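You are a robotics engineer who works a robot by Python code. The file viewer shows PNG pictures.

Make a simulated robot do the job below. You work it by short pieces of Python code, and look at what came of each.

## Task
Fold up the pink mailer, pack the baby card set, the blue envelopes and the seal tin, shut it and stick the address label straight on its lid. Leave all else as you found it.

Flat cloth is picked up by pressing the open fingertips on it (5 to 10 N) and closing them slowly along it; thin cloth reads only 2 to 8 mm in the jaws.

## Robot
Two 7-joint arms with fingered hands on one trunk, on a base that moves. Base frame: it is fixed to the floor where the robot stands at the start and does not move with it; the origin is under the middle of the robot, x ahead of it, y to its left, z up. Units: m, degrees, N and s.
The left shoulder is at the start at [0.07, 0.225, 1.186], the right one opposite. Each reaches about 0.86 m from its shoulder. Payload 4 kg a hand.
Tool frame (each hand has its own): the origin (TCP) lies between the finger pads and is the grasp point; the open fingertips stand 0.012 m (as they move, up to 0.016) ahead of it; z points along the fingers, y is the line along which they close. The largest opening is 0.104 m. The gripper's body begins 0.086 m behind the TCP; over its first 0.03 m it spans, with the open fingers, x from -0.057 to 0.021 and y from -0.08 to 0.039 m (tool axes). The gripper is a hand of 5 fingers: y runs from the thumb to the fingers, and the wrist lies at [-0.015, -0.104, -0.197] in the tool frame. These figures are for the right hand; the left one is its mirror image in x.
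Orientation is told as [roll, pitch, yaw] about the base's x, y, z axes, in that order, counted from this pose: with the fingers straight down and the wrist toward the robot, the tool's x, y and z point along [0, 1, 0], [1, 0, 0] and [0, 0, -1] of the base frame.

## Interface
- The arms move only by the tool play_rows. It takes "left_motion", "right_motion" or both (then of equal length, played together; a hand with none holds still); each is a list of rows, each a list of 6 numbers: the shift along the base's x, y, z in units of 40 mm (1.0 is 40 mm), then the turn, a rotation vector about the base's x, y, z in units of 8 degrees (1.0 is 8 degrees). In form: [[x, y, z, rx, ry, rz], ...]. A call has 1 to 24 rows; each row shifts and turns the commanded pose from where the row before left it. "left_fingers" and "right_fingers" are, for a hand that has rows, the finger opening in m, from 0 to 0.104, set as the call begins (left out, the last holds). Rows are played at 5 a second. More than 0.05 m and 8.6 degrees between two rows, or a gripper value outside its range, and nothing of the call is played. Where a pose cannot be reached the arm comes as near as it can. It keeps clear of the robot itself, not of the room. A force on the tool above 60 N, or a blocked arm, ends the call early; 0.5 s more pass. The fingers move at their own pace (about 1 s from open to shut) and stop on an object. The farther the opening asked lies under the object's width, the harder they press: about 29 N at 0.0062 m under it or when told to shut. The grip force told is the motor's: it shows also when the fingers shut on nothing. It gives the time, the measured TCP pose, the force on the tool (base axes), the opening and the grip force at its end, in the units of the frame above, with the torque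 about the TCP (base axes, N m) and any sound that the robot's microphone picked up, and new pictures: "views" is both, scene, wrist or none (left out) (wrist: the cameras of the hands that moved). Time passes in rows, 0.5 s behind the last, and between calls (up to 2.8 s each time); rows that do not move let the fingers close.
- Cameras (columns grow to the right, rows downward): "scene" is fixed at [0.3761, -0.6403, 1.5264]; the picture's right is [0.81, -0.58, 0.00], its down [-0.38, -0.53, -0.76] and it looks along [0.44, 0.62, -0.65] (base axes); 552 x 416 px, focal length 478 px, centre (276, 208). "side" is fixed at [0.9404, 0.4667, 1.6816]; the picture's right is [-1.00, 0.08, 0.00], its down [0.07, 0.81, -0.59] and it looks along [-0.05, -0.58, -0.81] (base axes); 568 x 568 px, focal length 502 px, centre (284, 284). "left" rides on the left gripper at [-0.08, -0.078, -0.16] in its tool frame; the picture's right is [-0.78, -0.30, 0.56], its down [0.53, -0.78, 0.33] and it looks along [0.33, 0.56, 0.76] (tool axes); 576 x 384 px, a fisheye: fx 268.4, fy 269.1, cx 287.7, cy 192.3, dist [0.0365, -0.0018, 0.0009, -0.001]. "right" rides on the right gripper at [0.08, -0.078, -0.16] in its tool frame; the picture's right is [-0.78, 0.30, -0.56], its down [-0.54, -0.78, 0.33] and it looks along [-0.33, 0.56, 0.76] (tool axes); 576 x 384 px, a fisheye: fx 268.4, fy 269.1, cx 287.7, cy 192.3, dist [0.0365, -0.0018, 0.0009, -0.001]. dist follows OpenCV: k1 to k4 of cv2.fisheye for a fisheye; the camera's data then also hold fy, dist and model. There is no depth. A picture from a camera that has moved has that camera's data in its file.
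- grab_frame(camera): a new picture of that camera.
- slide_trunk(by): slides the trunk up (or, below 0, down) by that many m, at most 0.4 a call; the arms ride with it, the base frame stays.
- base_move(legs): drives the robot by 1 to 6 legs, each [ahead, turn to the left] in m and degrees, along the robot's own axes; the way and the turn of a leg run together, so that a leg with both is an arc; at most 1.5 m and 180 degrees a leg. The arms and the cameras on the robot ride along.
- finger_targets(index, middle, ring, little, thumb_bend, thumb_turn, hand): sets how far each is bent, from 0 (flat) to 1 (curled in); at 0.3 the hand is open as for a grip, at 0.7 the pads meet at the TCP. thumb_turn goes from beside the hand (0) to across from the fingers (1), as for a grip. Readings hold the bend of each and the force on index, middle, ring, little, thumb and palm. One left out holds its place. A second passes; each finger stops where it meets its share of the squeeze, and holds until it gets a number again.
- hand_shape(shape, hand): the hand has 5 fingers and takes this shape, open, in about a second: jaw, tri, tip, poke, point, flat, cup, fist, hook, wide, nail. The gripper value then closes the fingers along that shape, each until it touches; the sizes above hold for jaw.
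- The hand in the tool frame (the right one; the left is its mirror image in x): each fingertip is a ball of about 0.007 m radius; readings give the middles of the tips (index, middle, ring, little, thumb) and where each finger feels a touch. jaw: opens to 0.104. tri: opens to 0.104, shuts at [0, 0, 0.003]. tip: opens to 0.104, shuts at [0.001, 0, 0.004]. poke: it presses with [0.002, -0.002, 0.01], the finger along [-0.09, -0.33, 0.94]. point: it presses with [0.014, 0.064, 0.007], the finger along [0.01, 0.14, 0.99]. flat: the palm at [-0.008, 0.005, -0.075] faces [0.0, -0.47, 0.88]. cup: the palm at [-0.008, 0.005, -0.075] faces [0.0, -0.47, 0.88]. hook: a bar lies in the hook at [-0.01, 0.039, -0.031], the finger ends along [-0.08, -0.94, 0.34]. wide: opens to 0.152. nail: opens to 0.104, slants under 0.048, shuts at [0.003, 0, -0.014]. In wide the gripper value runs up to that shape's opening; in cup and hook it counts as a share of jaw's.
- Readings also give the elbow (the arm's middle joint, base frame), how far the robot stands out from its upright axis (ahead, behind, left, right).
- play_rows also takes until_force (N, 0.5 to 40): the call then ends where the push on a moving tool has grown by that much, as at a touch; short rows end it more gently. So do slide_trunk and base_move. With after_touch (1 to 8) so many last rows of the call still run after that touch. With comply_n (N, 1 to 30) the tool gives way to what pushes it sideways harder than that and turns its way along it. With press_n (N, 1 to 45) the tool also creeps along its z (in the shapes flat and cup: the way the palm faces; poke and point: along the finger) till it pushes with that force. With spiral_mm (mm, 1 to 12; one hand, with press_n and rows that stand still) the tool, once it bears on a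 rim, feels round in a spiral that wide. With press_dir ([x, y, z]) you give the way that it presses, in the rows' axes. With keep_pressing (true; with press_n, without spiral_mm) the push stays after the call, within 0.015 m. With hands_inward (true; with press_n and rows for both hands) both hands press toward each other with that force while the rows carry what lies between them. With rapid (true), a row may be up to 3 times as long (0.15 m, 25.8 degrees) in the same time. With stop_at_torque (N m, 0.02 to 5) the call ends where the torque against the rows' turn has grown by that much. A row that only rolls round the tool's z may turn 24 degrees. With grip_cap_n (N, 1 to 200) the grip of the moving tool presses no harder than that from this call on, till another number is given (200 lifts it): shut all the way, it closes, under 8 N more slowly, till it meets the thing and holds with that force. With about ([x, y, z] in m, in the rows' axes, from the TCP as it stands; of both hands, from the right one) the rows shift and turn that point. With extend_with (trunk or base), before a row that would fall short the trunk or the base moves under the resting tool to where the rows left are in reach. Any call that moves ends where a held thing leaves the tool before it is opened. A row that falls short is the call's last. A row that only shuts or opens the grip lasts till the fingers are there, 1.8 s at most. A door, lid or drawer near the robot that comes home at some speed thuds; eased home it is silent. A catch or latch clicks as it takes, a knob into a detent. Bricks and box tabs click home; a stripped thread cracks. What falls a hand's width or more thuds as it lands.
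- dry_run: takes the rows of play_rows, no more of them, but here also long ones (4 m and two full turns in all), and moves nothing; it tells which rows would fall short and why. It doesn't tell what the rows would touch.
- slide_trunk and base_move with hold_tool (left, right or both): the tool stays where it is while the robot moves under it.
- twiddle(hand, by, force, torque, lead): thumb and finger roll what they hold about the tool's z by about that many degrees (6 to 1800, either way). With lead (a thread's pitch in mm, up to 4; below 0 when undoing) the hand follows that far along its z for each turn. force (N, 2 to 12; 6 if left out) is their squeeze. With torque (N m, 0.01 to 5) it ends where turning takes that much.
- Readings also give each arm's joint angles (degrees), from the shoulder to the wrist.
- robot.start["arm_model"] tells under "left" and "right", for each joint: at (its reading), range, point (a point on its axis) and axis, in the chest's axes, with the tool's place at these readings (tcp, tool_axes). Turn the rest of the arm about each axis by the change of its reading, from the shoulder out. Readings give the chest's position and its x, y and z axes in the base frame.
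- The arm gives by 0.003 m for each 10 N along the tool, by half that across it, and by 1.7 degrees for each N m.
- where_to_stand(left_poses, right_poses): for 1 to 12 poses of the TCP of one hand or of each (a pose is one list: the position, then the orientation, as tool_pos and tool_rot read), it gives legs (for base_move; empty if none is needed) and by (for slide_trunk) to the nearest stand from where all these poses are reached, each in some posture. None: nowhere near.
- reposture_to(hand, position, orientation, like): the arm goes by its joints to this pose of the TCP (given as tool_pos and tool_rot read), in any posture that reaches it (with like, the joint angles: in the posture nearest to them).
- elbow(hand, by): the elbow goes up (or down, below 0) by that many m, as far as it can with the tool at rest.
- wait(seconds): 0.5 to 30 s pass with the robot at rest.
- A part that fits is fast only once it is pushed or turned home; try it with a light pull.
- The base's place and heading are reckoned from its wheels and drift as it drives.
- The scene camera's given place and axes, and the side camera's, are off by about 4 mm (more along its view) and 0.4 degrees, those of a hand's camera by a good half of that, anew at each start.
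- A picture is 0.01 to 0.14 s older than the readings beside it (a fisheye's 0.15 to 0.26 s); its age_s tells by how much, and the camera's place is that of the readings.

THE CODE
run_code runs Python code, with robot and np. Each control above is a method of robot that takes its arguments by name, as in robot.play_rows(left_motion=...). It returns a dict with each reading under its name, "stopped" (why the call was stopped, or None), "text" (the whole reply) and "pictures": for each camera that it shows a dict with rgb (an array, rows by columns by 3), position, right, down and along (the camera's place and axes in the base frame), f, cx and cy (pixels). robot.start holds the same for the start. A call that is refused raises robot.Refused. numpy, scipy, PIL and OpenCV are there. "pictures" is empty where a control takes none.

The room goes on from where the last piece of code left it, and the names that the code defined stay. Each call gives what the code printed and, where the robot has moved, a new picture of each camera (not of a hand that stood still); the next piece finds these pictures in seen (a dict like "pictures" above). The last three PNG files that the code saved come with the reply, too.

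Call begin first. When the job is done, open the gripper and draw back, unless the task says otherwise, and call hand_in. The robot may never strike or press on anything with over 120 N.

Request:
begin()

```text
The code runs in /workdir/runs/start0.
clock: 0.0
left_tool_pos: [0.5402, 0.2058, 1.0671]
left_tool_rot: [-0.1, 0.0, 0.0]
left_wrist_force: [0.2, -0.2, -0.4]
left_moment: [-0.01, 0.0, -0.02]
left_gripper_width: 0.1037
left_grip_force: 0.1
left_shape: jaw
left_bend: [0.3, 0.3, 0.3, 0.3, 0.3, 0.97]
left_finger forces: [0.0, 0.0, 0.1, 0.0, 0.0, 0.0]
left_fingertips: [[-0.0061, 0.0581, 0.0032], [0.0114, 0.0585, 0.0039], [0.0281, 0.06, -0.0001], [0.0437, 0.0567, -0.0184], [-0.0006, -0.0585, 0.0017]]
left_joint angles: [105.9, 54.5, -94.7, 115.9, 69.0, -76.1, 64.5]
left_elbow: [0.2703, 0.48, 1.2386]
right_tool_pos: [0.5604, -0.1683, 0.9959]
right_tool_rot: [0.0, -0.1, 0.0]
right_wrist_force: [-0.1, -0.2, -0.2]
right_moment: [-0.02, -0.02, 0.0]
right_gripper_width: 0.1037
right_grip_force: 0.2
right_shape: jaw
right_bend: [0.3, 0.3, 0.3, 0.3, 0.3, 0.97]
right_finger forces: [0.1, 0.0, 0.1, 0.0, 0.0, 0.1]
right_fingertips: [[0.0067, 0.0584, 0.003], [-0.0108, 0.0591, 0.0034], [-0.0279, 0.0588, 0.0009], [-0.0422, 0.0572, -0.0192], [0.0008, -0.0586, 0.0026]]
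right_joint angles: [65.5, 42.4, -58.1, 112.8, -134.0, 91.2, -123.0]
right_elbow: [0.3067, -0.4319, 1.0907]
trunk travel left (down, up): [-0.681, 0.259]
robot x, y, heading: [0.0007, 0.0019, -0.1]
stands out: [0.636, 0.27, 0.55, 0.511]
chest position: [-0.0003, -0.0001, 1.1854]
chest axes: [[1.0, 0.0, -0.0002], [0.0, 1.0, 0.0], [0.0002, 0.0, 1.0]]
at 0 s; pictures: scene, right, left, side
```

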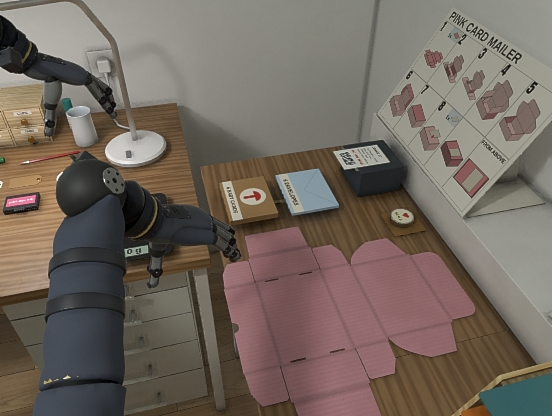

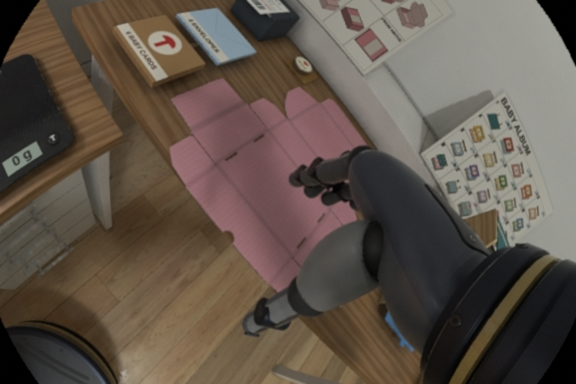

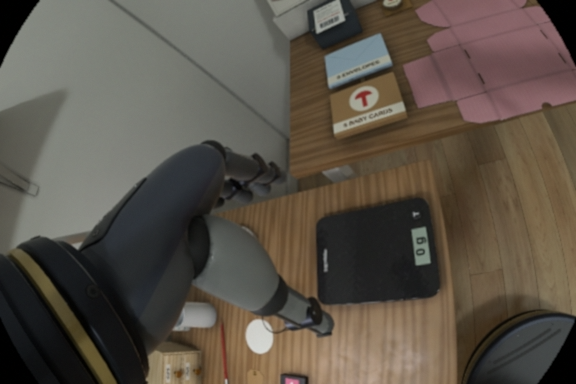

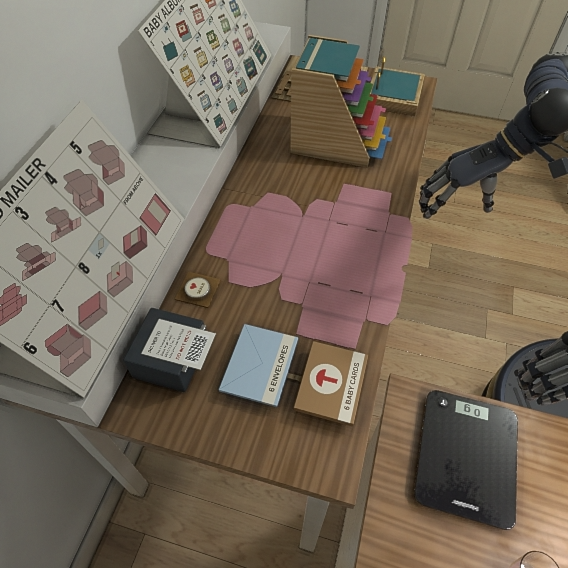

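```python
import numpy as np, cv2, json
from PIL import Image
S=robot.start
print(S.keys())
for k,v in S['pictures'].items():
    print(k, {a:(b if a!='rgb' else b.shape) for a,b in v.items()})
print(S['arm_model'])
def crop(pic,box,scale,name):
    im=Image.fromarray(pic['rgb'] if isinstance(pic,dict) else pic).crop(box)
    im=im.resize((int(im.width*scale),int(im.height*scale)),Image.LANCZOS)
    im.save(name)
crop(S['pictures']['scene'],(360,0,552,230),5,'a.png')
crop(S['pictures']['side'],(0,90,200,410),4,'b.png')
crop(S['pictures']['side'],(110,160,440,440),3.5,'c.png')
```

```text
dict_keys(['stopped', 'text', 'clock', 'left_tool_pos', 'left_tool_rot', 'left_wrist_force', 'left_moment', 'left_gripper_width', 'left_grip_force', 'left_shape', 'left_bend', 'left_finger forces', 'left_fingertips', 'left_joint angles', 'left_elbow', 'right_tool_pos', 'right_tool_rot', 'right_wrist_force', 'right_moment', 'right_gripper_width', 'right_grip_force', 'right_shape', 'right_bend', 'right_finger forces', 'right_fingertips', 'right_joint angles', 'right_elbow', 'trunk travel left (down, up)', 'robot x, y, heading', 'stands out', 'chest position', 'chest axes', 'pictures', 'arm_model'])
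scene {'position': array([ 0.3761, -0.6403,  1.5264]), 'right': array([ 0.8112, -0.5848,  0.    ]), 'down': array([-0.3799, -0.527 , -0.7602]), 'along': array([ 0.4446,  0.6167, -0.6496]), 'f': 478.2, 'cx': 276.0, 'cy': 208.0, 'age_s': 0.038, 'rgb': (416, 552, 3)}
right {'position': array([ 0.4815, -0.0884,  1.1549]), 'right': array([ 0.2969, -0.776 ,  0.5565]), 'down': array([-0.7766, -0.5354, -0.3321]), 'along': array([ 0.5557, -0.3335, -0.7616]), 'f': 268.4, 'cx': 287.7, 'cy': 192.3, 'fy': 269.1, 'dist': array([ 0.0365, -0.0018,  0.0009, -0.001 ]), 'model': 'fisheye', 'age_s': 0.188, 'rgb': (384, 576, 3)}
left {'position': array([0.461 , 0.1247, 1.2256]), 'right': array([-0.2962, -0.7763, -0.5565]), 'down': array([-0.7764,  0.5351, -0.3332]), 'along': array([ 0.5564,  0.3333, -0.7611]), 'f': 268.4, 'cx': 287.7, 'cy': 192.3, 'fy': 269.1, 'dist': array([ 0.0365, -0.0018,  0.0009, -0.001 ]), 'model': 'fisheye', 'age_s': 0.238, 'rgb': (384, 576, 3)}
side {'position': array([0.9404, 0.4667, 1.6816]), 'right': array([-0.9964,  0.0848,  0.    ]), 'down': array([ 0.0688,  0.808 , -0.5852]), 'along': array([-0.0496, -0.5831, -0.8109]), 'f': 501.6, 'cx': 284.0, 'cy': 284.0, 'age_s': 0.026, 'rgb': (568, 568, 3)}
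{'left': {'at': [105.93, 54.54, -94.72, 115.89, 68.96, -76.09, 64.47], 'range': [[-66.0, 170.0], [-23.0, 147.0], [-147.0, 147.0], [2.0, 144.0], [-164.0, 164.0], [-115.0, 115.0], [-172.0, 172.0]], 'point': [[0.0698, 0.155, 0.0001], [0.0698, 0.225, 0.0001], [0.125, 0.3056, 0.0159], [0.2699, 0.4822, 0.0556], [0.3345, 0.4049, 0.0656], [0.4354, 0.2203, 0.0783], [0.4685, 0.2203, 0.0343]], 'axis': [[0.0, -1.0, 0.0], [-0.2747, 0.0, 0.9615], [-0.5578, -0.8145, -0.1594], [0.2094, 0.0477, -0.9767], [-0.4789, 0.8758, -0.0599], [-0.7205, -0.4311, -0.5431], [-0.6019, -0.0001, 0.7986]], 'slides': [False, False, False, False, False, False, False], 'tcp': [0.5399, 0.2053, -0.119], 'tool_axes': [[-0.0001, 1.0, 0.0], [1.0, 0.0001, 0.0001], [0.0001, 0.0, -1.0]]}, 'right': {'at': [65.53, 42.45, -58.05, 112.82, -133.99, 91.16, -122.98], 'range': [[-66.0, 170.0], [-23.0, 147.0], [-147.0, 147.0], [2.0, 144.0], [-164.0, 164.0], [-115.0, 115.0], [-172.0, 172.0]], 'point': [[0.0698, -0.155, 0.0001], [0.0698, -0.225, 0.0001], [0.1363, -0.2918, -0.0302], [0.3062, -0.4352, -0.0959], [0.3662, -0.3596, -0.0655], [0.4552, -0.1828, 0.007], [0.4883, -0.1827, -0.0369]], 'axis': [[0.0, -1.0, 0.0], [-0.4141, 0.0, -0.9102], [0.6717, -0.6749, -0.3056], [0.0263, -0.3905, 0.9202], [0.422, 0.8388, 0.3439], [-0.6703, 0.5441, -0.5047], [0.6018, 0.0005, -0.7987]], 'slides': [False, False, False, False, False, False, False], 'tcp': [0.5596, -0.1677, -0.1903], 'tool_axes': [[-0.0006, 1.0, 0.0002], [1.0, 0.0006, -0.0001], [-0.0001, 0.0002, -1.0]]}}
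at 0 s; pictures: a.png, b.png, c.png
```

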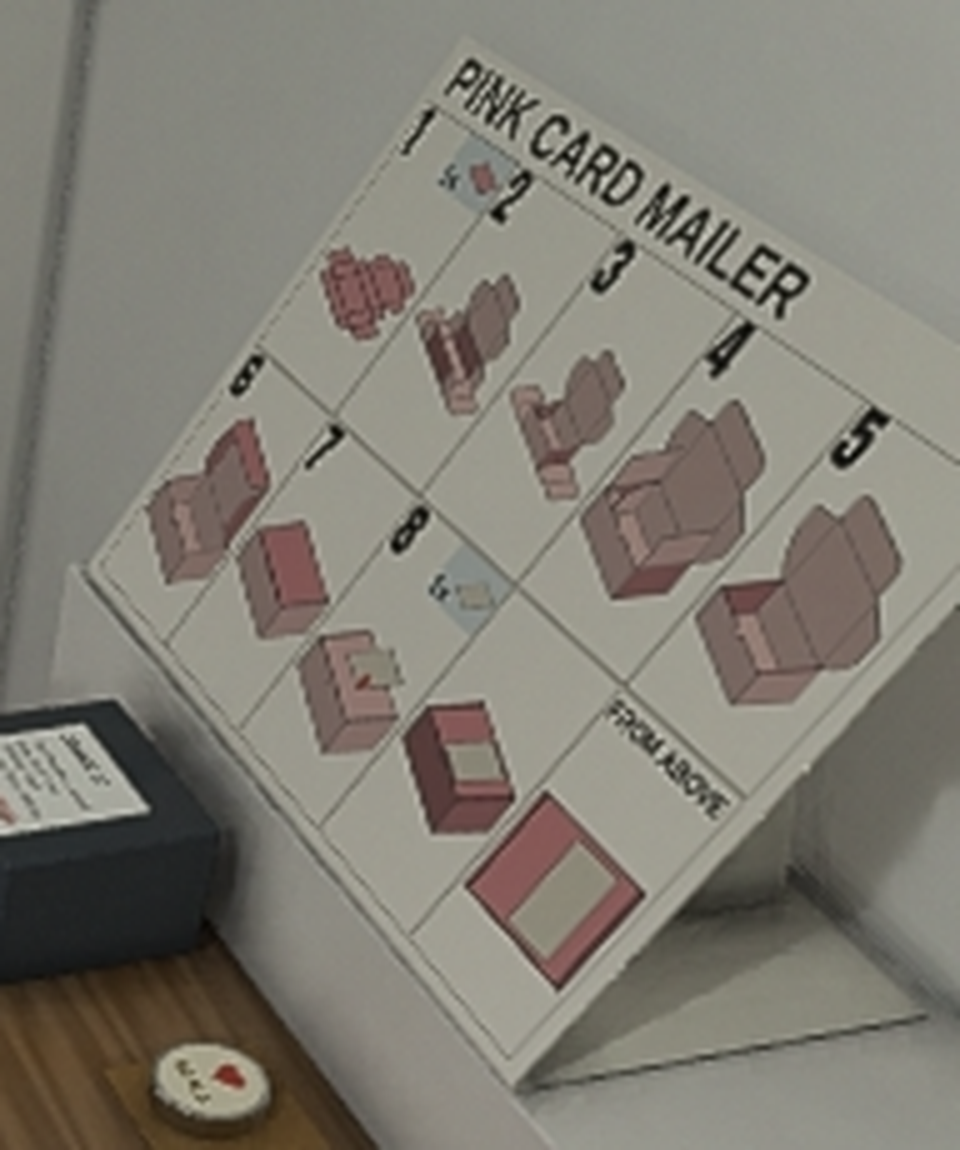

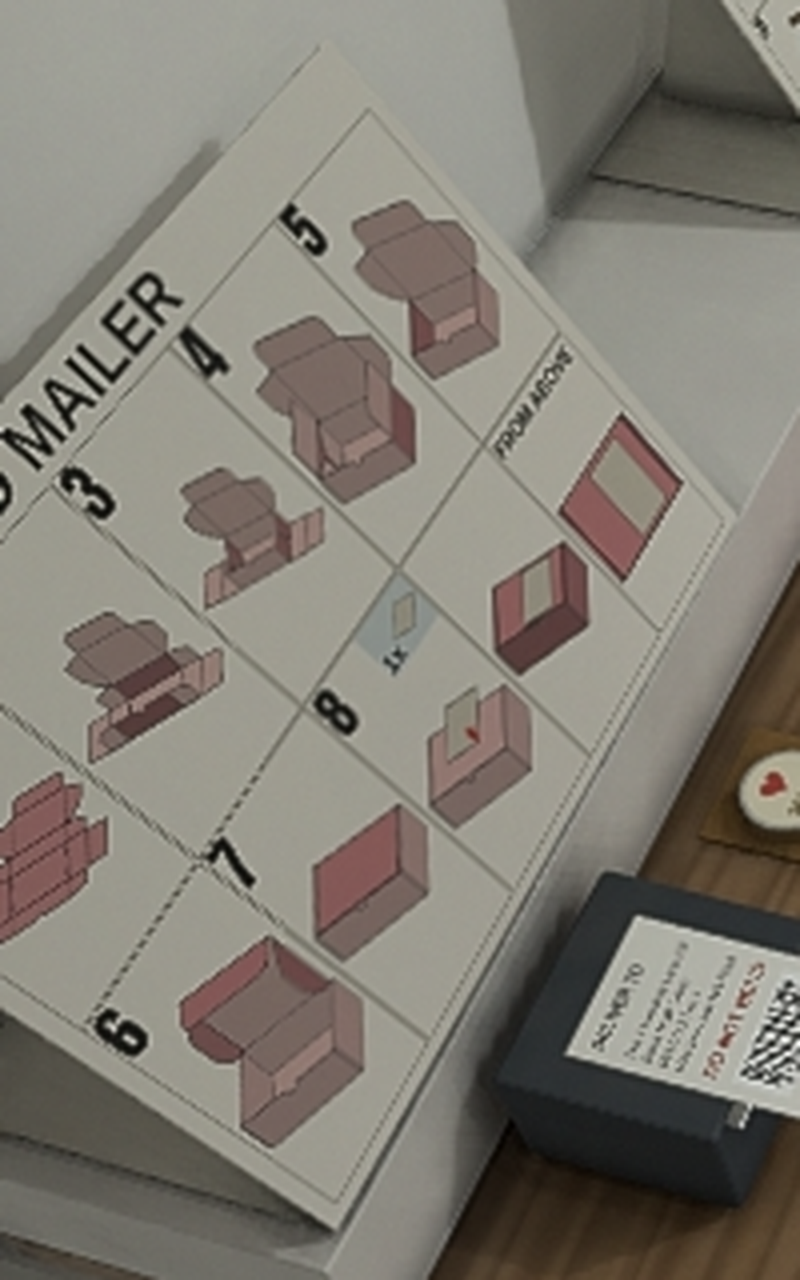

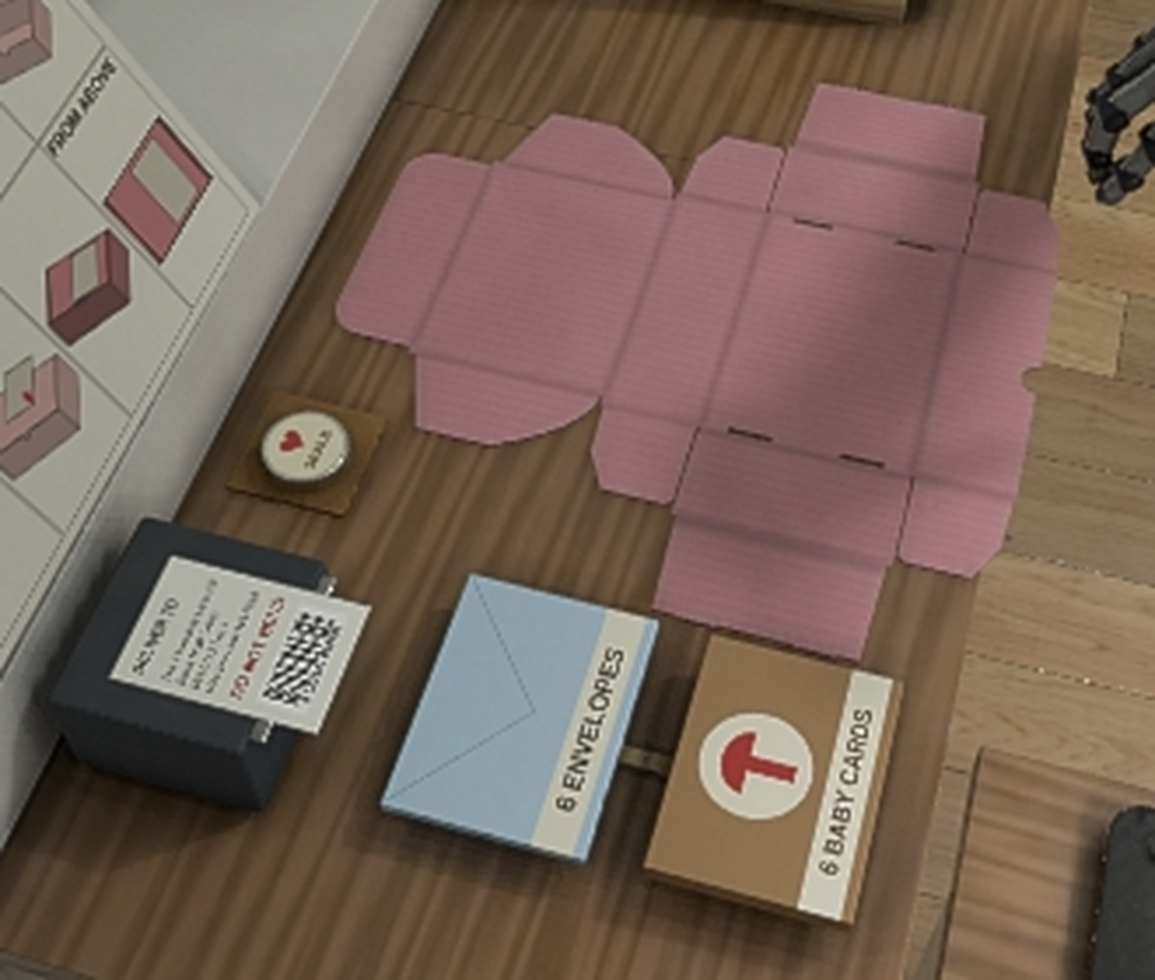

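```python
from scipy.spatial.transform import Rotation as Rot
def proj(pic,P):
    P=np.asarray(P,float); d=P-pic['position']
    x=d@pic['right']; y=d@pic['down']; z=d@pic['along']
    if pic.get('model')=='fisheye':
        r=np.hypot(x,y); th=np.arctan2(r,z); k=pic['dist']
        thd=th*(1+k[0]*th**2+k[1]*th**4+k[2]*th**6+k[3]*th**8)
        s=thd/np.maximum(r,1e-9)
        return np.stack([pic['cx']+pic['f']*x*s, pic['cy']+pic['fy']*y*s],-1)
    return np.stack([pic['cx']+pic['f']*x/z, pic['cy']+pic['f']*y/z],-1)
def ray(pic,uv):
    u,v=uv
    if pic.get('model')=='fisheye':
        a=(u-pic['cx'])/pic['f']; b=(v-pic['cy'])/pic['fy']; thd=np.hypot(a,b); k=pic['dist']; th=thd
        for _ in range(20): th=thd/(1+k[0]*th**2+k[1]*th**4+k[2]*th**6+k[3]*th**8)
        s=np.sin(th)/max(thd,1e-9)
        d=a*s*pic['right']+b*s*pic['down']+np.cos(th)*pic['along']
    else:
        d=(u-pic['cx'])/pic['f']*pic['right']+(v-pic['cy'])/pic['f']*pic['down']+pic['along']
    return d/np.linalg.norm(d)
def onz(pic,uv,z):
    d=ray(pic,uv); p=pic['position']; return p+d*(z-p[2])/d[2]
def tri(*obs):
    A=np.zeros((3,3)); b=np.zeros(3)
    for pic,uv in obs:
        d=ray(pic,uv); M=np.eye(3)-np.outer(d,d); A+=M; b+=M@pic['position']
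    P=np.linalg.solve(A,b)
    return P,[np.round(proj(pic,P)-np.array(uv),1) for pic,uv in obs]
P0=S['pictures']
def sd(x,y): return (110+x/3.5,160+y/3.5)
crop(P0['scene'],(200,130,500,416),4,'a.png')
for a,b in [((270.5,280),sd(862,460)),((303.5,273.5),sd(750,434)),((298.5,359),sd(915,245)),((337,351),sd(812,223))]:
    print(tri((P0['scene'],a),(P0['side'],b)))
```

```text
(array([ 0.73376568, -0.12874649,  0.80702986]), [array([ 0.9, -0.2]), array([0.8, 0.3])])
(array([ 0.79821357, -0.15340617,  0.806696  ]), [array([ 1.4, -0.4]), array([1.2, 0.5])])
(array([ 0.67008413, -0.29888945,  0.80730961]), [array([ 0.5, -0.1]), array([0.3, 0.1])])
(array([ 0.73451808, -0.32496861,  0.80595794]), [array([ 0.9, -0.2]), array([0.6, 0.3])])
at 0 s; pictures: a.png
```

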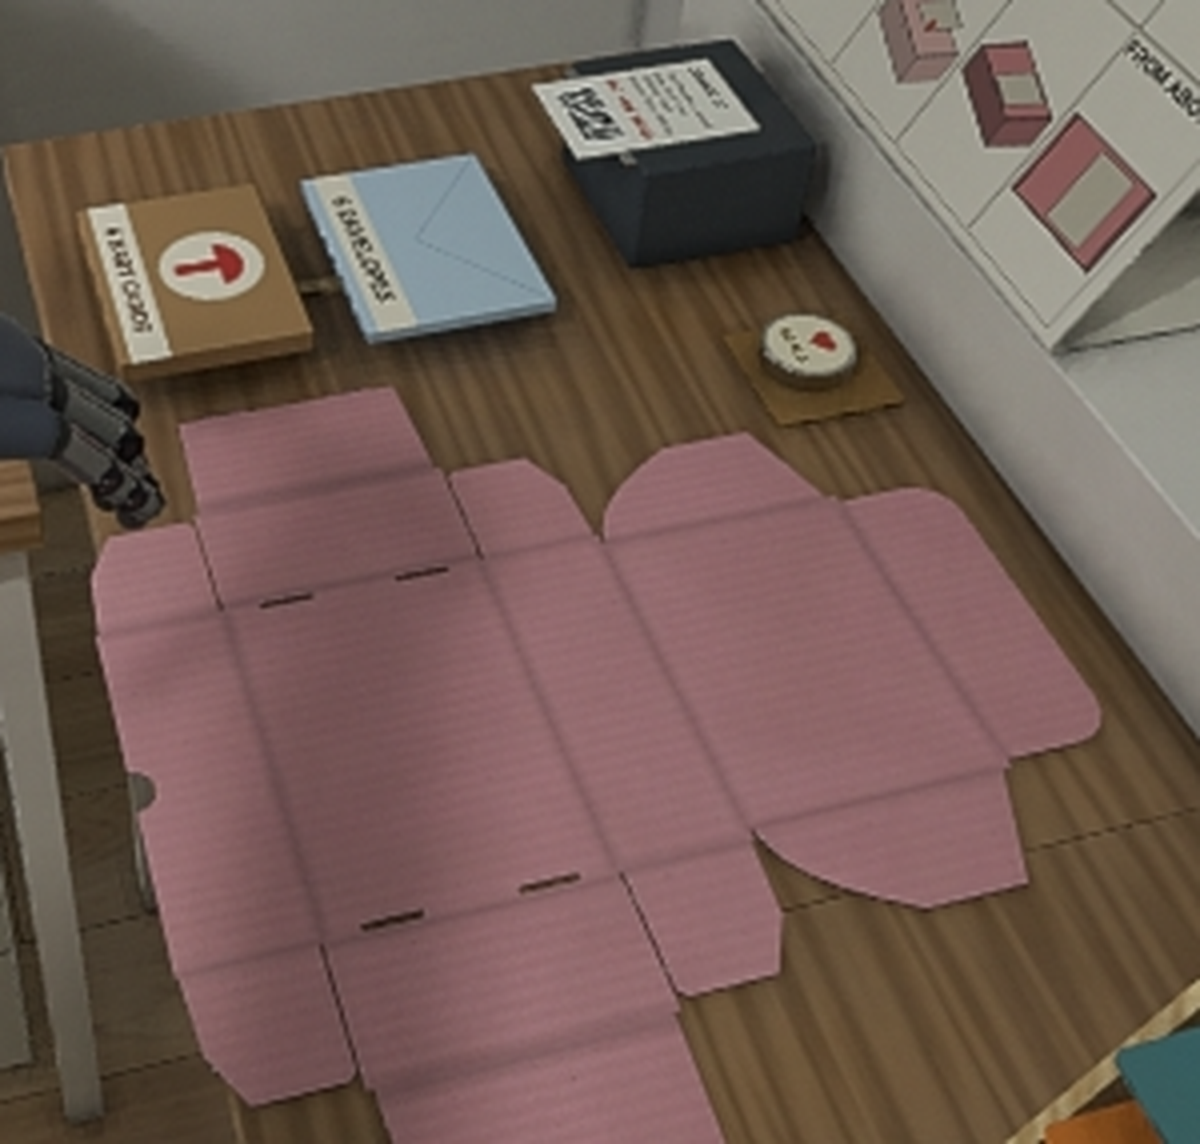

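```python
from PIL import ImageDraw
def ortho(pic,org,ang,ur,vr,z,res=0.0006,grid=0.05,name=None):
    a=np.radians(ang); U=np.array([np.cos(a),np.sin(a),0]); V=np.array([-np.sin(a),np.cos(a),0])
    us=np.arange(ur[1],ur[0],-res); vs=np.arange(vr[1],vr[0],-res)
    uu,vv=np.meshgrid(us,vs,indexing='ij')
    P=np.array([org[0],org[1],z])+uu[...,None]*U+vv[...,None]*V
    uv=proj(pic,P).astype(np.float32)
    im=cv2.remap(pic['rgb'],uv[...,0],uv[...,1],cv2.INTER_CUBIC)
    im=Image.fromarray(im); d=ImageDraw.Draw(im,'RGBA')
    if grid:
        for u in np.arange(np.ceil(ur[0]/grid)*grid,ur[1],grid):
            y=(ur[1]-u)/res; d.line([(0,y),(im.width,y)],fill=(255,255,0,70)); d.text((2,y),'%.2f'%u,fill=(255,255,0,255))
        for v in np.arange(np.ceil(vr[0]/grid)*grid,vr[1],grid):
            x=(vr[1]-v)/res; d.line([(x,0),(x,im.height)],fill=(255,255,0,70)); d.text((x+2,2),'%.2f'%v,fill=(255,255,0,255))
    if name: im.save(name)
    return im
org=(0.734,-0.2265); ang=-20.7
ortho(P0['side'],org,ang,(-0.2,0.45),(-0.4,0.45),0.806,res=0.0007,name='a.png')
ortho(P0['scene'],org,ang,(-0.2,0.45),(-0.4,0.45),0.806,res=0.0007,name='b.png')
ortho(P0['right'],org,ang,(-0.2,0.45),(-0.4,0.45),0.806,res=0.0007,name='c.png')
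```

```text
at 0 s; pictures: a.png, b.png, c.png
```

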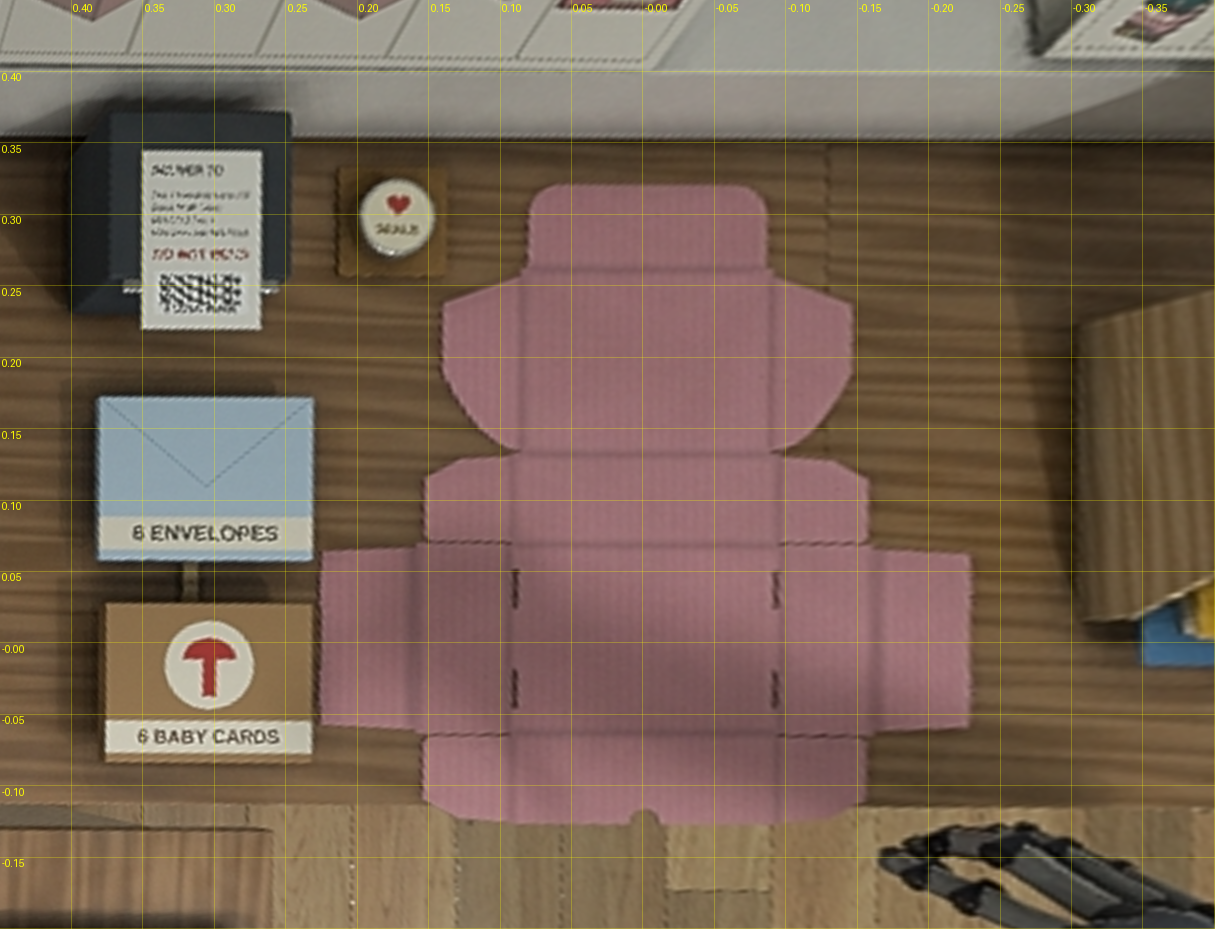

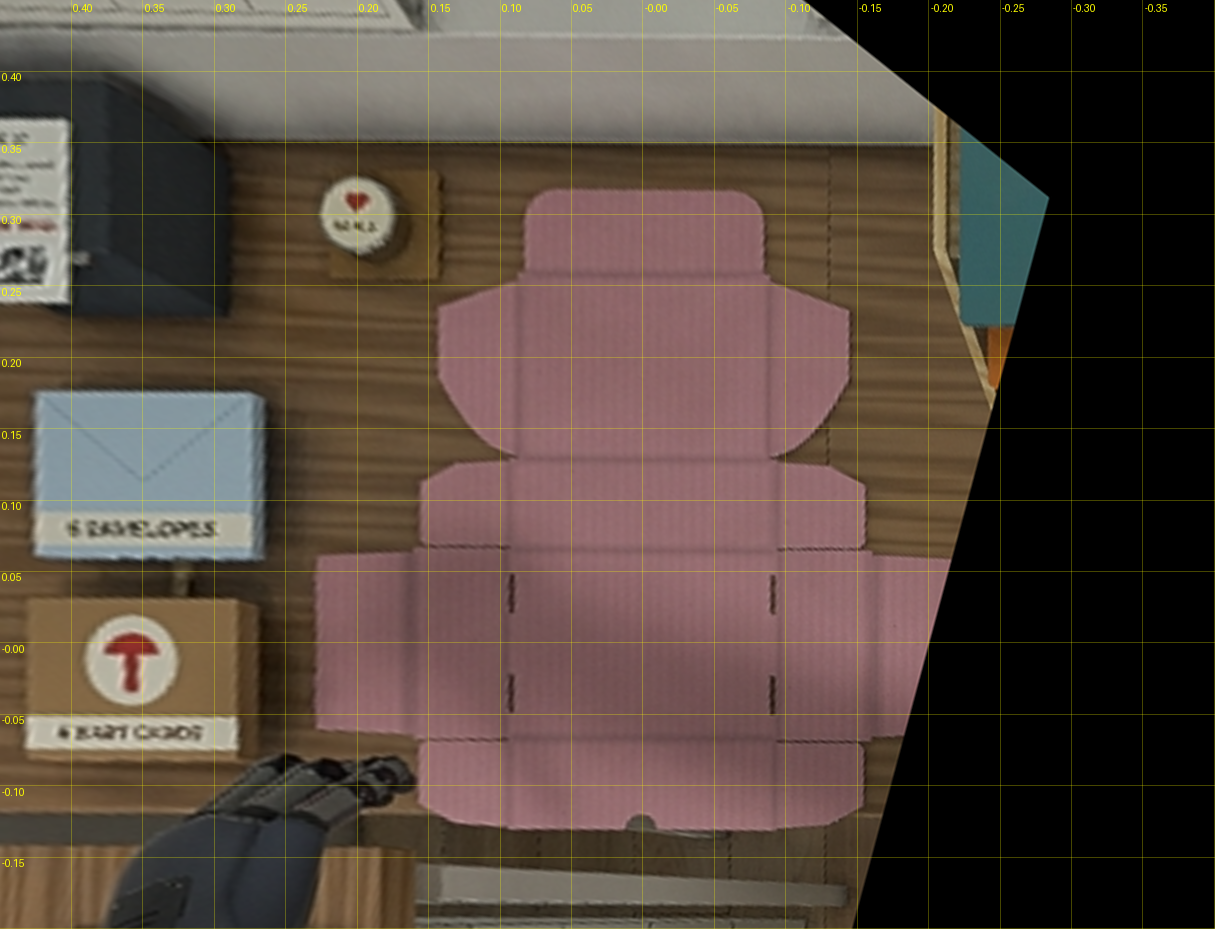

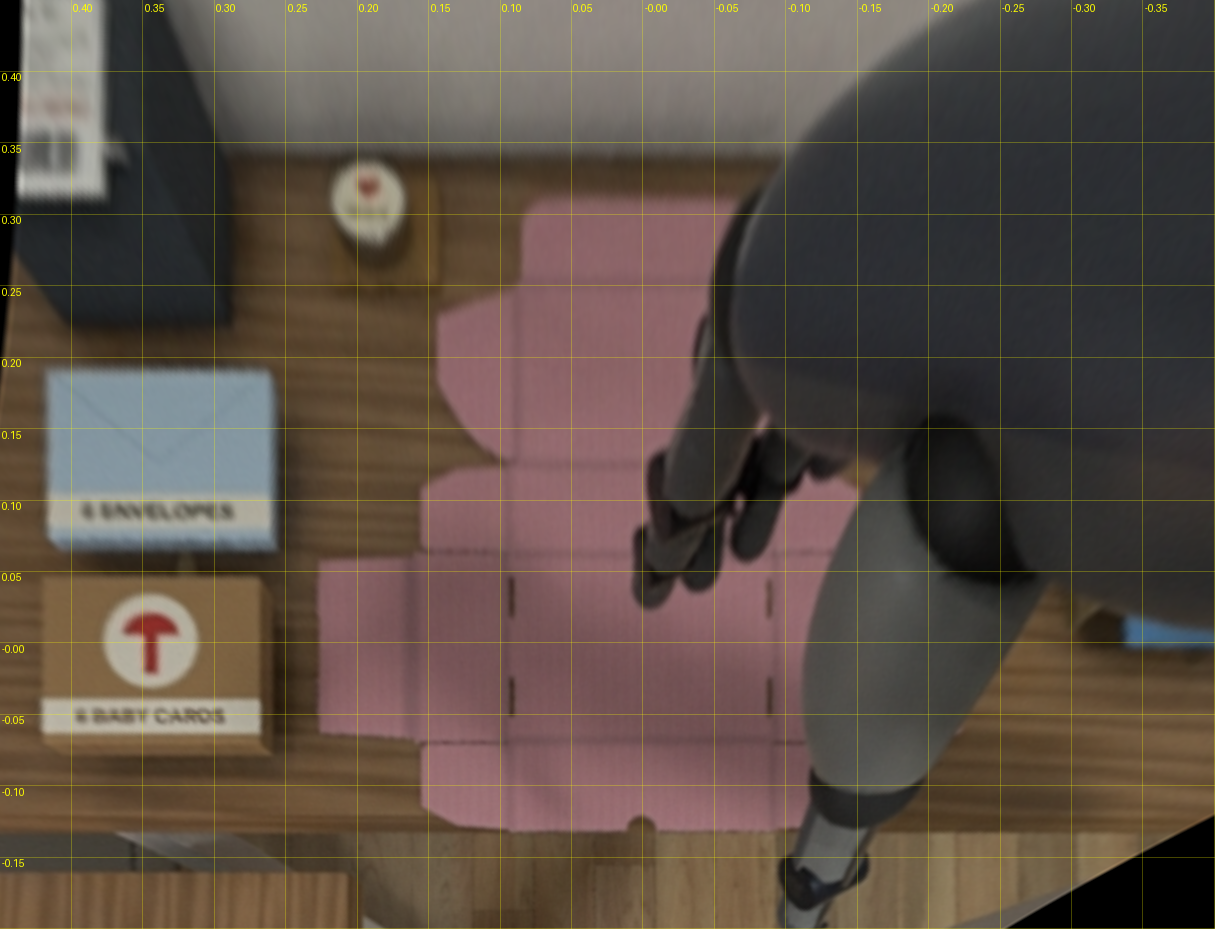

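```python
ANG=-20.7; ORG=np.array([0.734,-0.2265,0.0])
RB=Rot.from_euler('z',ANG,degrees=True).as_matrix()
def toB(P): return (np.asarray(P)-ORG)@RB
def toW(p): return np.asarray(p)@RB.T+ORG
def sc(x,y): return (200+x/4,130+y/4)
def T(a,b):
    P,e=tri((P0['scene'],a),(P0['side'],b)); print(np.round(toB(P),4),e)
print('desk corner');T(sc(36,462),sd(982,747))
print('label');T(sc(533,83),sd(318,733));T(sc(577,159),sd(371,605));T(sc(760,127),sd(171,556));T(sc(708,59),sd(110,680))
print('env');T(sc(302,182),sd(585,858));T(sc(470,155),sd(382,802));T(sc(556,298),sd(472,575));T(sc(368,333),sd(659,620))
print('cards');T(sc(78,210),sd(852,923));T(sc(251,186),sd(646,868));T(sc(312,332),sd(712,636));T(sc(126,366),sd(903,681))
print('tin');T(sc(809,346),sd(305,446))
print('table corner');T(sc(3,147),(356,506))
print('robot',toB([0,0,0]))
crop(P0['scene'],(0,90,260,416),3.5,'a.png')
crop(P0['side'],(300,300,568,568),3.5,'b.png')
```

```text
desk corner
[-0.1357  0.2463  0.7791] [array([ 0.4, -0.1]), array([0.4, 0.1])]
label
[0.1957 0.3834 0.8822] [array([-0.2,  0. ]), array([-0.3, -0.2])]
[0.1953 0.3062 0.8804] [array([ 0.3, -0.1]), array([0.3, 0.2])]
[0.3094 0.3071 0.8811] [array([ 0., -0.]), array([-0., -0.])]
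[0.31   0.3834 0.8798] [array([-0.3,  0.1]), array([-0.4, -0.3])]
env
[0.0543 0.3902 0.8309] [array([ 0.2, -0.1]), array([0.2, 0.1])]
[0.1631 0.3901 0.8312] [array([ 0.6, -0.2]), array([0.7, 0.4])]
[0.1634 0.2465 0.8313] [array([-0.1, -0. ]), array([-0.1, -0.1])]
[0.0535 0.2459 0.8309] [array([ 0.3, -0.1]), array([0.3, 0.1])]
cards
[-0.0829  0.3891  0.8376] [array([ 0.3, -0.1]), array([0.3, 0.1])]
[0.0224 0.3886 0.8353] [array([ 0.3, -0.1]), array([0.4, 0.2])]
[0.0225 0.25   0.8352] [array([ 0.3, -0.1]), array([0.3, 0.1])]
[-0.0825  0.2488  0.8356] [array([-0.1, -0. ]), array([-0.2, -0.1])]
tin
[0.2906 0.1825 0.8209] [array([ 0.2, -0.1]), array([0.2, 0.1])]
table corner
[-0.1141  0.5109  0.8048] [array([-0.2, -0. ]), array([-0.3, -0.1])]
robot [-0.76667797 -0.04757246  0.        ]
at 0 s; pictures: a.png, b.png
```

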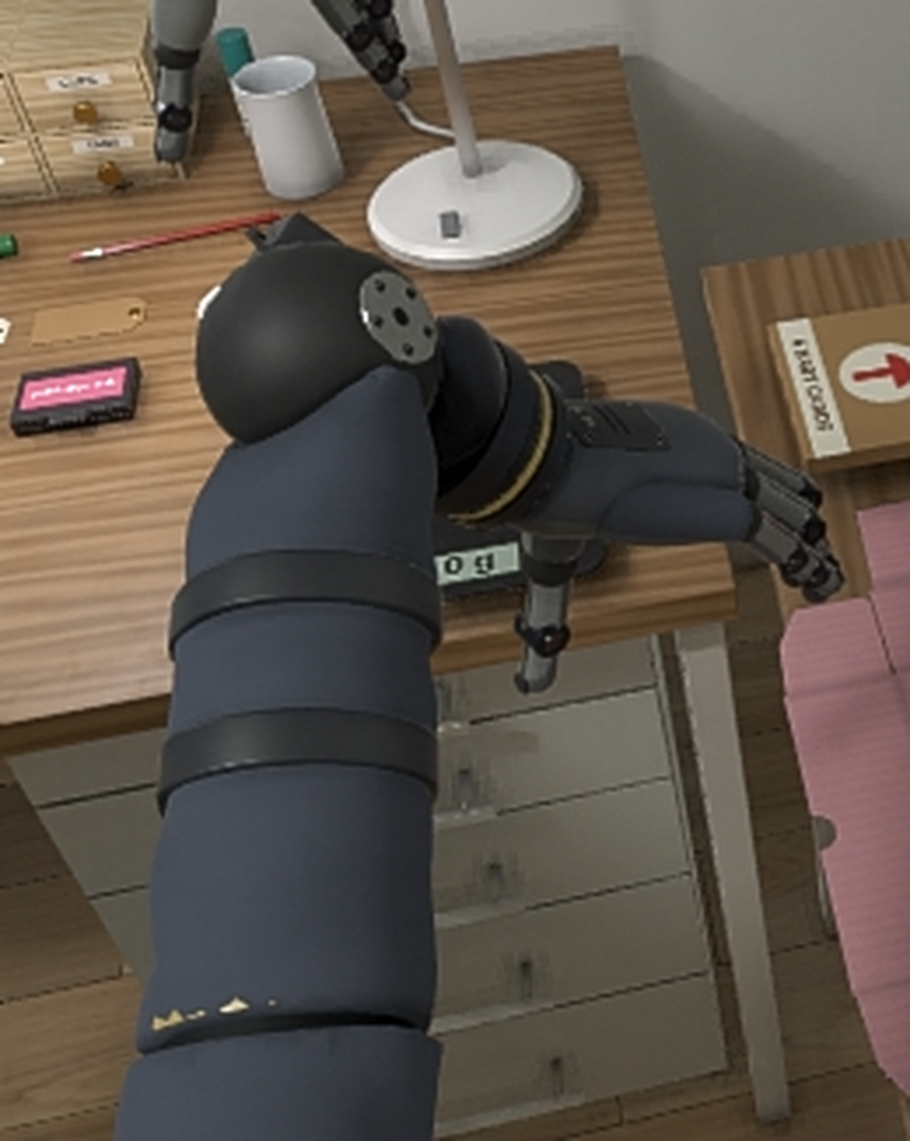

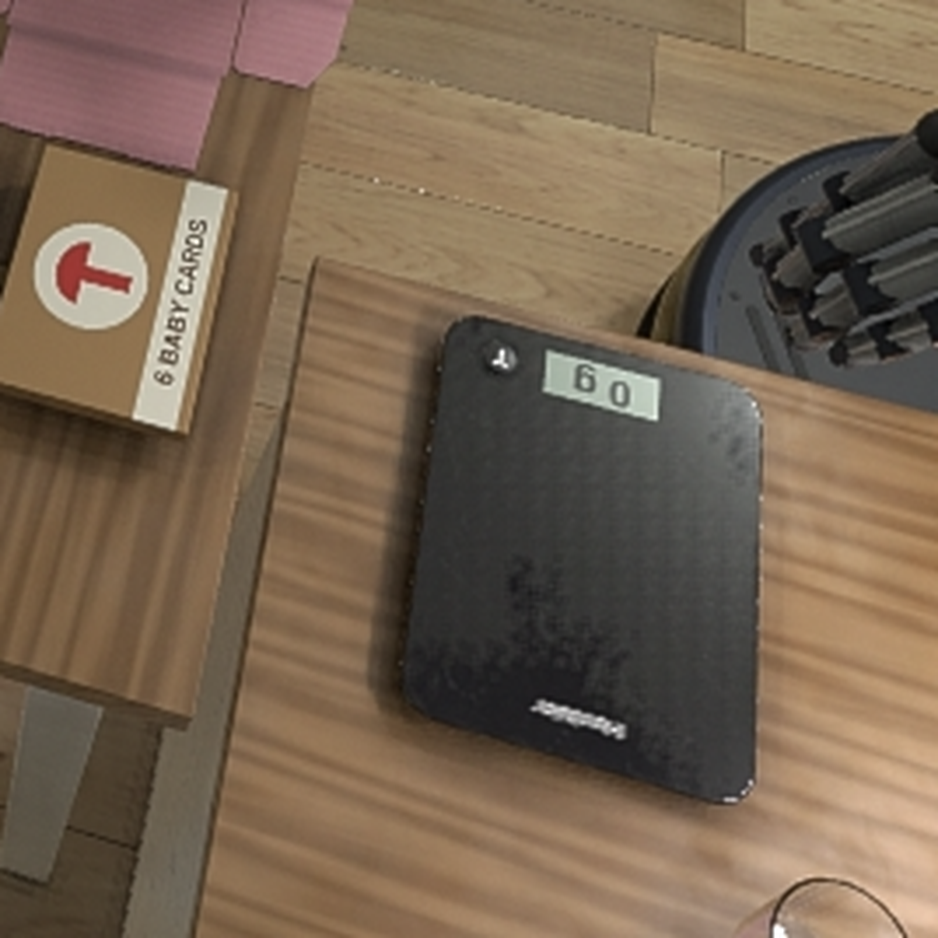

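```python
R0=np.array([[0,1,0],[1,0,0],[0,0,-1.]])
ST=dict(S)
def upd(r):
    for k,v in r.items():
        if k!='pictures': ST[k]=v
    return r
def rpy2R(rpy): return Rot.from_euler('xyz',rpy,degrees=True).as_matrix()@R0
def R2rpy(R): return Rot.from_matrix(R@R0.T).as_euler('xyz',degrees=True)
def poseW(h): return np.array(ST[h+'_tool_pos'],float), rpy2R(ST[h+'_tool_rot'])
def pose(h):
    p,R=poseW(h); return toB(p), RB.T@R
def rx(a): return Rot.from_euler('x',a,degrees=True).as_matrix()
def ry(a): return Rot.from_euler('y',a,degrees=True).as_matrix()
def rz(a): return Rot.from_euler('z',a,degrees=True).as_matrix()
def ori(roll=0,pitch=0,yaw=0): return rpy2R([roll,pitch,yaw])
def rows_between(p0,Ra,p1,Rb,n):
    dp=RB@(np.asarray(p1)-np.asarray(p0))/n/0.04
    rv=RB@Rot.from_matrix(Rb@Ra.T).as_rotvec(degrees=True)/n/8
    return [list(map(float,np.r_[dp,rv])) for _ in range(n)]
def nrows(p0,Ra,p1,Rb,step,rstep):
    return max(1,int(np.ceil(np.linalg.norm(np.asarray(p1)-p0)/step-1e-6)),int(np.ceil(np.degrees(Rot.from_matrix(Rb@Ra.T).magnitude())/rstep-1e-6)))
def show(*hs):
    for h in hs or ('left','right'):
        p,R=pose(h)
        print(h,'p',np.round(p,4),'rpy',np.round(R2rpy(R),1),'F',np.round(np.array(ST[h+'_wrist_force'])@RB,1),'w',ST[h+'_gripper_width'],'ff',ST[h+'_finger forces'],'q',np.round(ST[h+'_joint angles']).astype(int))
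def play(L=None,Rr=None,**kw):
    a={}
    if L is not None: a['left_motion']=L
    if Rr is not None: a['right_motion']=Rr
    r=upd(robot.play_rows(**a,**kw))
    if r['stopped']: print('STOPPED:',r['stopped'])
    for k in r:
        if 'sound' in k or 'heard' in k: print('SOUND',k,r[k])
    return r
r=play(Rr=[[0,0,0.9,0,0,0]]*2)
print(r['text'])
r=upd(robot.base_move(legs=[[0,-20.6],[0.21,0]]))
print(r['text'])
show()
```

```text
clock: 0.9
left_tool_pos: [0.5402, 0.2059, 1.0669]
left_tool_rot: [-0.1, 0.0, 0.0]
left_wrist_force: [0.3, -0.3, 0.1]
left_moment: [0.02, 0.02, -0.01]
left_gripper_width: 0.1037
left_grip_force: 0.1
left_shape: jaw
left_bend: [0.3, 0.3, 0.3, 0.3, 0.3, 0.97]
left_finger forces: [0.0, 0.1, 0.0, 0.0, 0.1, 0.0]
left_fingertips: [[-0.0061, 0.0581, 0.0032], [0.0114, 0.0585, 0.0039], [0.0281, 0.06, -0.0001], [0.0437, 0.0567, -0.0184], [-0.0006, -0.0585, 0.0017]]
left_joint angles: [105.9, 54.5, -94.7, 115.8, 68.9, -76.1, 64.4]
left_elbow: [0.2698, 0.4805, 1.2413]
right_tool_pos: [0.5611, -0.167, 1.0675]
right_tool_rot: [0.0, -0.1, 0.1]
right_wrist_force: [-0.5, 0.7, 0.0]
right_moment: [-0.02, 0.0, 0.01]
right_gripper_width: 0.1038
right_grip_force: 0.1
right_shape: jaw
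right_bend: [0.3, 0.3, 0.3, 0.3, 0.3, 0.97]
right_finger forces: [0.0, 0.0, 0.1, 0.1, 0.1, 0.0]
right_fingertips: [[0.0067, 0.0584, 0.003], [-0.0108, 0.0591, 0.0034], [-0.0279, 0.0588, 0.0009], [-0.0422, 0.0572, -0.0192], [0.0008, -0.0586, 0.0026]]
right_joint angles: [74.1, 40.6, -55.0, 111.0, -126.8, 98.2, -124.8]
right_elbow: [0.325, -0.4279, 1.1242]
right joints allow a turn about the tool's z of: [310.0, -40.0]
trunk travel left (down, up): [-0.681, 0.259]
robot x, y, heading: [0.0007, 0.0019, -0.1]
stands out: [0.636, 0.27, 0.549, 0.504]
chest position: [-0.0004, -0.0001, 1.1853]
chest axes: [[1.0, 0.0, 0.0], [0.0, 1.0, 0.0], [0.0, 0.0, 1.0]]
clock: 15.6
left_tool_pos: [0.7675, -0.082, 1.0693]
left_tool_rot: [0.3, -0.1, -21.1]
left_wrist_force: [0.9, -0.1, 0.2]
left_moment: [-0.01, -0.04, -0.01]
left_gripper_width: 0.1037
left_grip_force: 0.1
left_shape: jaw
left_bend: [0.3, 0.3, 0.3, 0.3, 0.3, 0.97]
left_finger forces: [0.0, 0.0, 0.0, 0.1, 0.1, 0.0]
left_fingertips: [[-0.0061, 0.0581, 0.0032], [0.0114, 0.0585, 0.0039], [0.0281, 0.06, -0.0001], [0.0437, 0.0567, -0.0184], [-0.0006, -0.0585, 0.0017]]
left_joint angles: [106.0, 54.5, -94.7, 115.8, 68.9, -76.1, 64.4]
left_elbow: [0.6162, 0.2795, 1.2402]
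right_tool_pos: [0.6522, -0.435, 1.065]
right_tool_rot: [0.4, 0.0, -21.0]
right_wrist_force: [0.4, -0.1, 1.1]
right_moment: [0.02, 0.04, 0.02]
right_gripper_width: 0.1038
right_grip_force: 0.1
right_shape: jaw
right_bend: [0.3, 0.3, 0.3, 0.3, 0.3, 0.97]
right_finger forces: [0.1, 0.0, 0.1, 0.1, 0.0, 0.0]
right_fingertips: [[0.0067, 0.0584, 0.003], [-0.0108, 0.0591, 0.0034], [-0.0279, 0.0588, 0.0009], [-0.0422, 0.0572, -0.0192], [0.0008, -0.0586, 0.0026]]
right_joint angles: [74.0, 40.6, -55.0, 111.0, -126.9, 98.2, -124.7]
right_elbow: [0.3393, -0.587, 1.1272]
the left upper arm leant on something, up to 38 N
trunk travel left (down, up): [-0.681, 0.259]
robot x, y, heading: [0.1943, -0.0752, -20.9]
stands out: [0.635, 0.27, 0.544, 0.51]
chest position: [0.1899, -0.08, 1.1866]
chest axes: [[0.9334, -0.3589, 0.0008], [0.3589, 0.9334, 0.0052], [-0.0026, -0.0046, 1.0]]
hardest press of base, trunk or arm so far: 34 N
left p [-0.0197  0.147   1.0693] rpy [ 0.3 -0.1 -0.4] F [0.9 0.2 0.2] w 0.1037 ff [0.0, 0.0, 0.0, 0.1, 0.1, 0.0] q [106  54 -95 116  69 -76  64]
right p [-0.0028 -0.224   1.065 ] rpy [ 0.4  0.  -0.3] F [0.4 0.  1.1] w 0.1038 ff [0.1, 0.0, 0.1, 0.1, 0.0, 0.0] q [  74   41  -55  111 -127   98 -125]
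at 16 s; hardest press of base, trunk or arm so far: 34 N; pictures: scene, right, left, side
```

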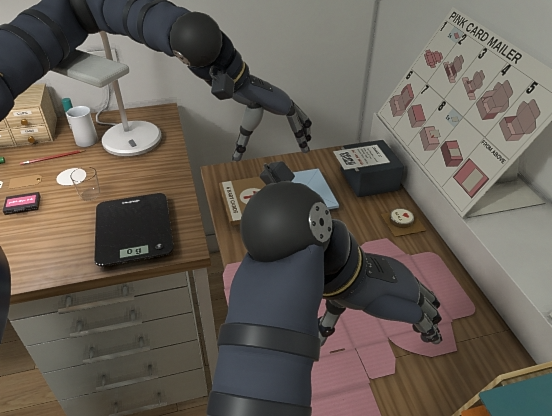

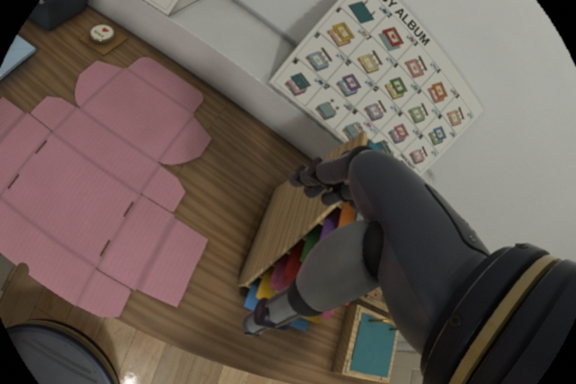

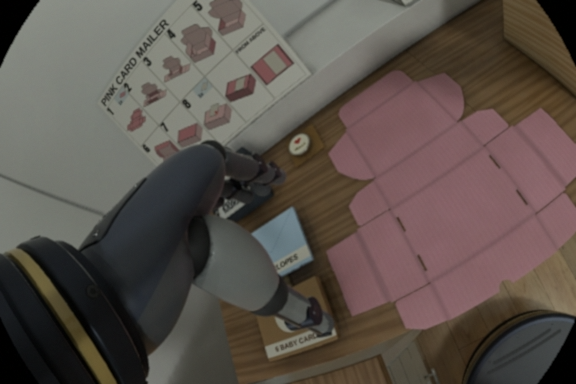

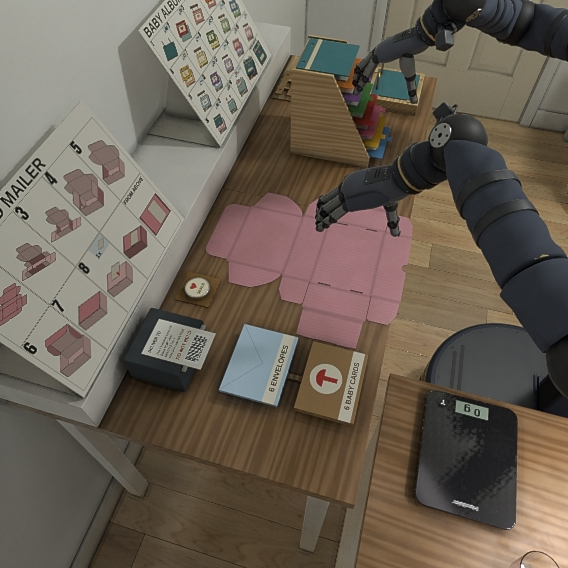

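```python
P1=dict(seen)
crop(P0['scene'],(0,0,230,200),5,'a.png')
crop(P1['scene'],(0,0,230,200),5,'b.png')
for pic,uv in ((P0,(135.5,146.5)),(P1,(131.5,137.5))):
    print(toB(onz(pic['scene'],uv,0.795)))
print(toB(ST['left_elbow']), toB(ST['chest position']))
r=upd(robot.wait(seconds=1)); print(r['text'])
```

```text
[-0.27339232  0.66759636  0.795     ]
[-0.28231041  0.71806256  0.795     ]
[-0.28905358  0.43169534  1.2402    ] [-0.56075916 -0.05528311  1.1866    ]
clock: 16.6
left_tool_pos: [0.767, -0.0819, 1.0698]
left_tool_rot: [0.3, -0.1, -21.1]
left_wrist_force: [0.2, 0.6, 1.4]
left_mean force: [0.02, 0.1, 0.16]
left_moment: [-0.01, 0.04, -0.02]
left_gripper_width: 0.1037
left_grip_force: 0.0
left_shape: jaw
left_bend: [0.3, 0.3, 0.3, 0.3, 0.3, 0.97]
left_finger forces: [0.0, 0.0, 0.0, 0.0, 0.1, 0.0]
left_fingertips: [[-0.0061, 0.0581, 0.0032], [0.0114, 0.0585, 0.0039], [0.0281, 0.06, -0.0001], [0.0437, 0.0567, -0.0184], [-0.0006, -0.0585, 0.0017]]
left_joint angles: [106.0, 54.4, -94.7, 115.8, 69.0, -76.1, 64.4]
left_elbow: [0.6162, 0.2795, 1.2402]
right_tool_pos: [0.6518, -0.4346, 1.0654]
right_tool_rot: [0.4, 0.0, -21.0]
right_wrist_force: [0.0, 0.2, 0.0]
right_mean force: [-0.09, 0.3, -0.04]
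right_moment: [-0.02, -0.01, -0.01]
right_gripper_width: 0.1038
right_grip_force: 0.1
right_shape: jaw
right_bend: [0.3, 0.3, 0.3, 0.3, 0.3, 0.97]
right_finger forces: [0.0, 0.0, 0.0, 0.0, 0.0, 0.1]
right_fingertips: [[0.0067, 0.0584, 0.003], [-0.0108, 0.0591, 0.0034], [-0.0279, 0.0588, 0.0009], [-0.0422, 0.0572, -0.0192], [0.0008, -0.0586, 0.0026]]
right_joint angles: [74.0, 40.6, -55.0, 111.0, -126.9, 98.2, -124.7]
right_elbow: [0.3393, -0.587, 1.1272]
the left upper arm leant on something, up to 23 N
trunk travel left (down, up): [-0.681, 0.259]
robot x, y, heading: [0.1942, -0.0752, -20.9]
stands out: [0.635, 0.27, 0.544, 0.509]
chest position: [0.1895, -0.0795, 1.1866]
chest axes: [[0.9334, -0.3588, 0.0012], [0.3588, 0.9334, 0.0049], [-0.0029, -0.0041, 1.0]]
hardest press of base, trunk or arm so far: 34 N
at 17 s; hardest press of base, trunk or arm so far: 34 N; pictures: scene, side, a.png, b.png
```

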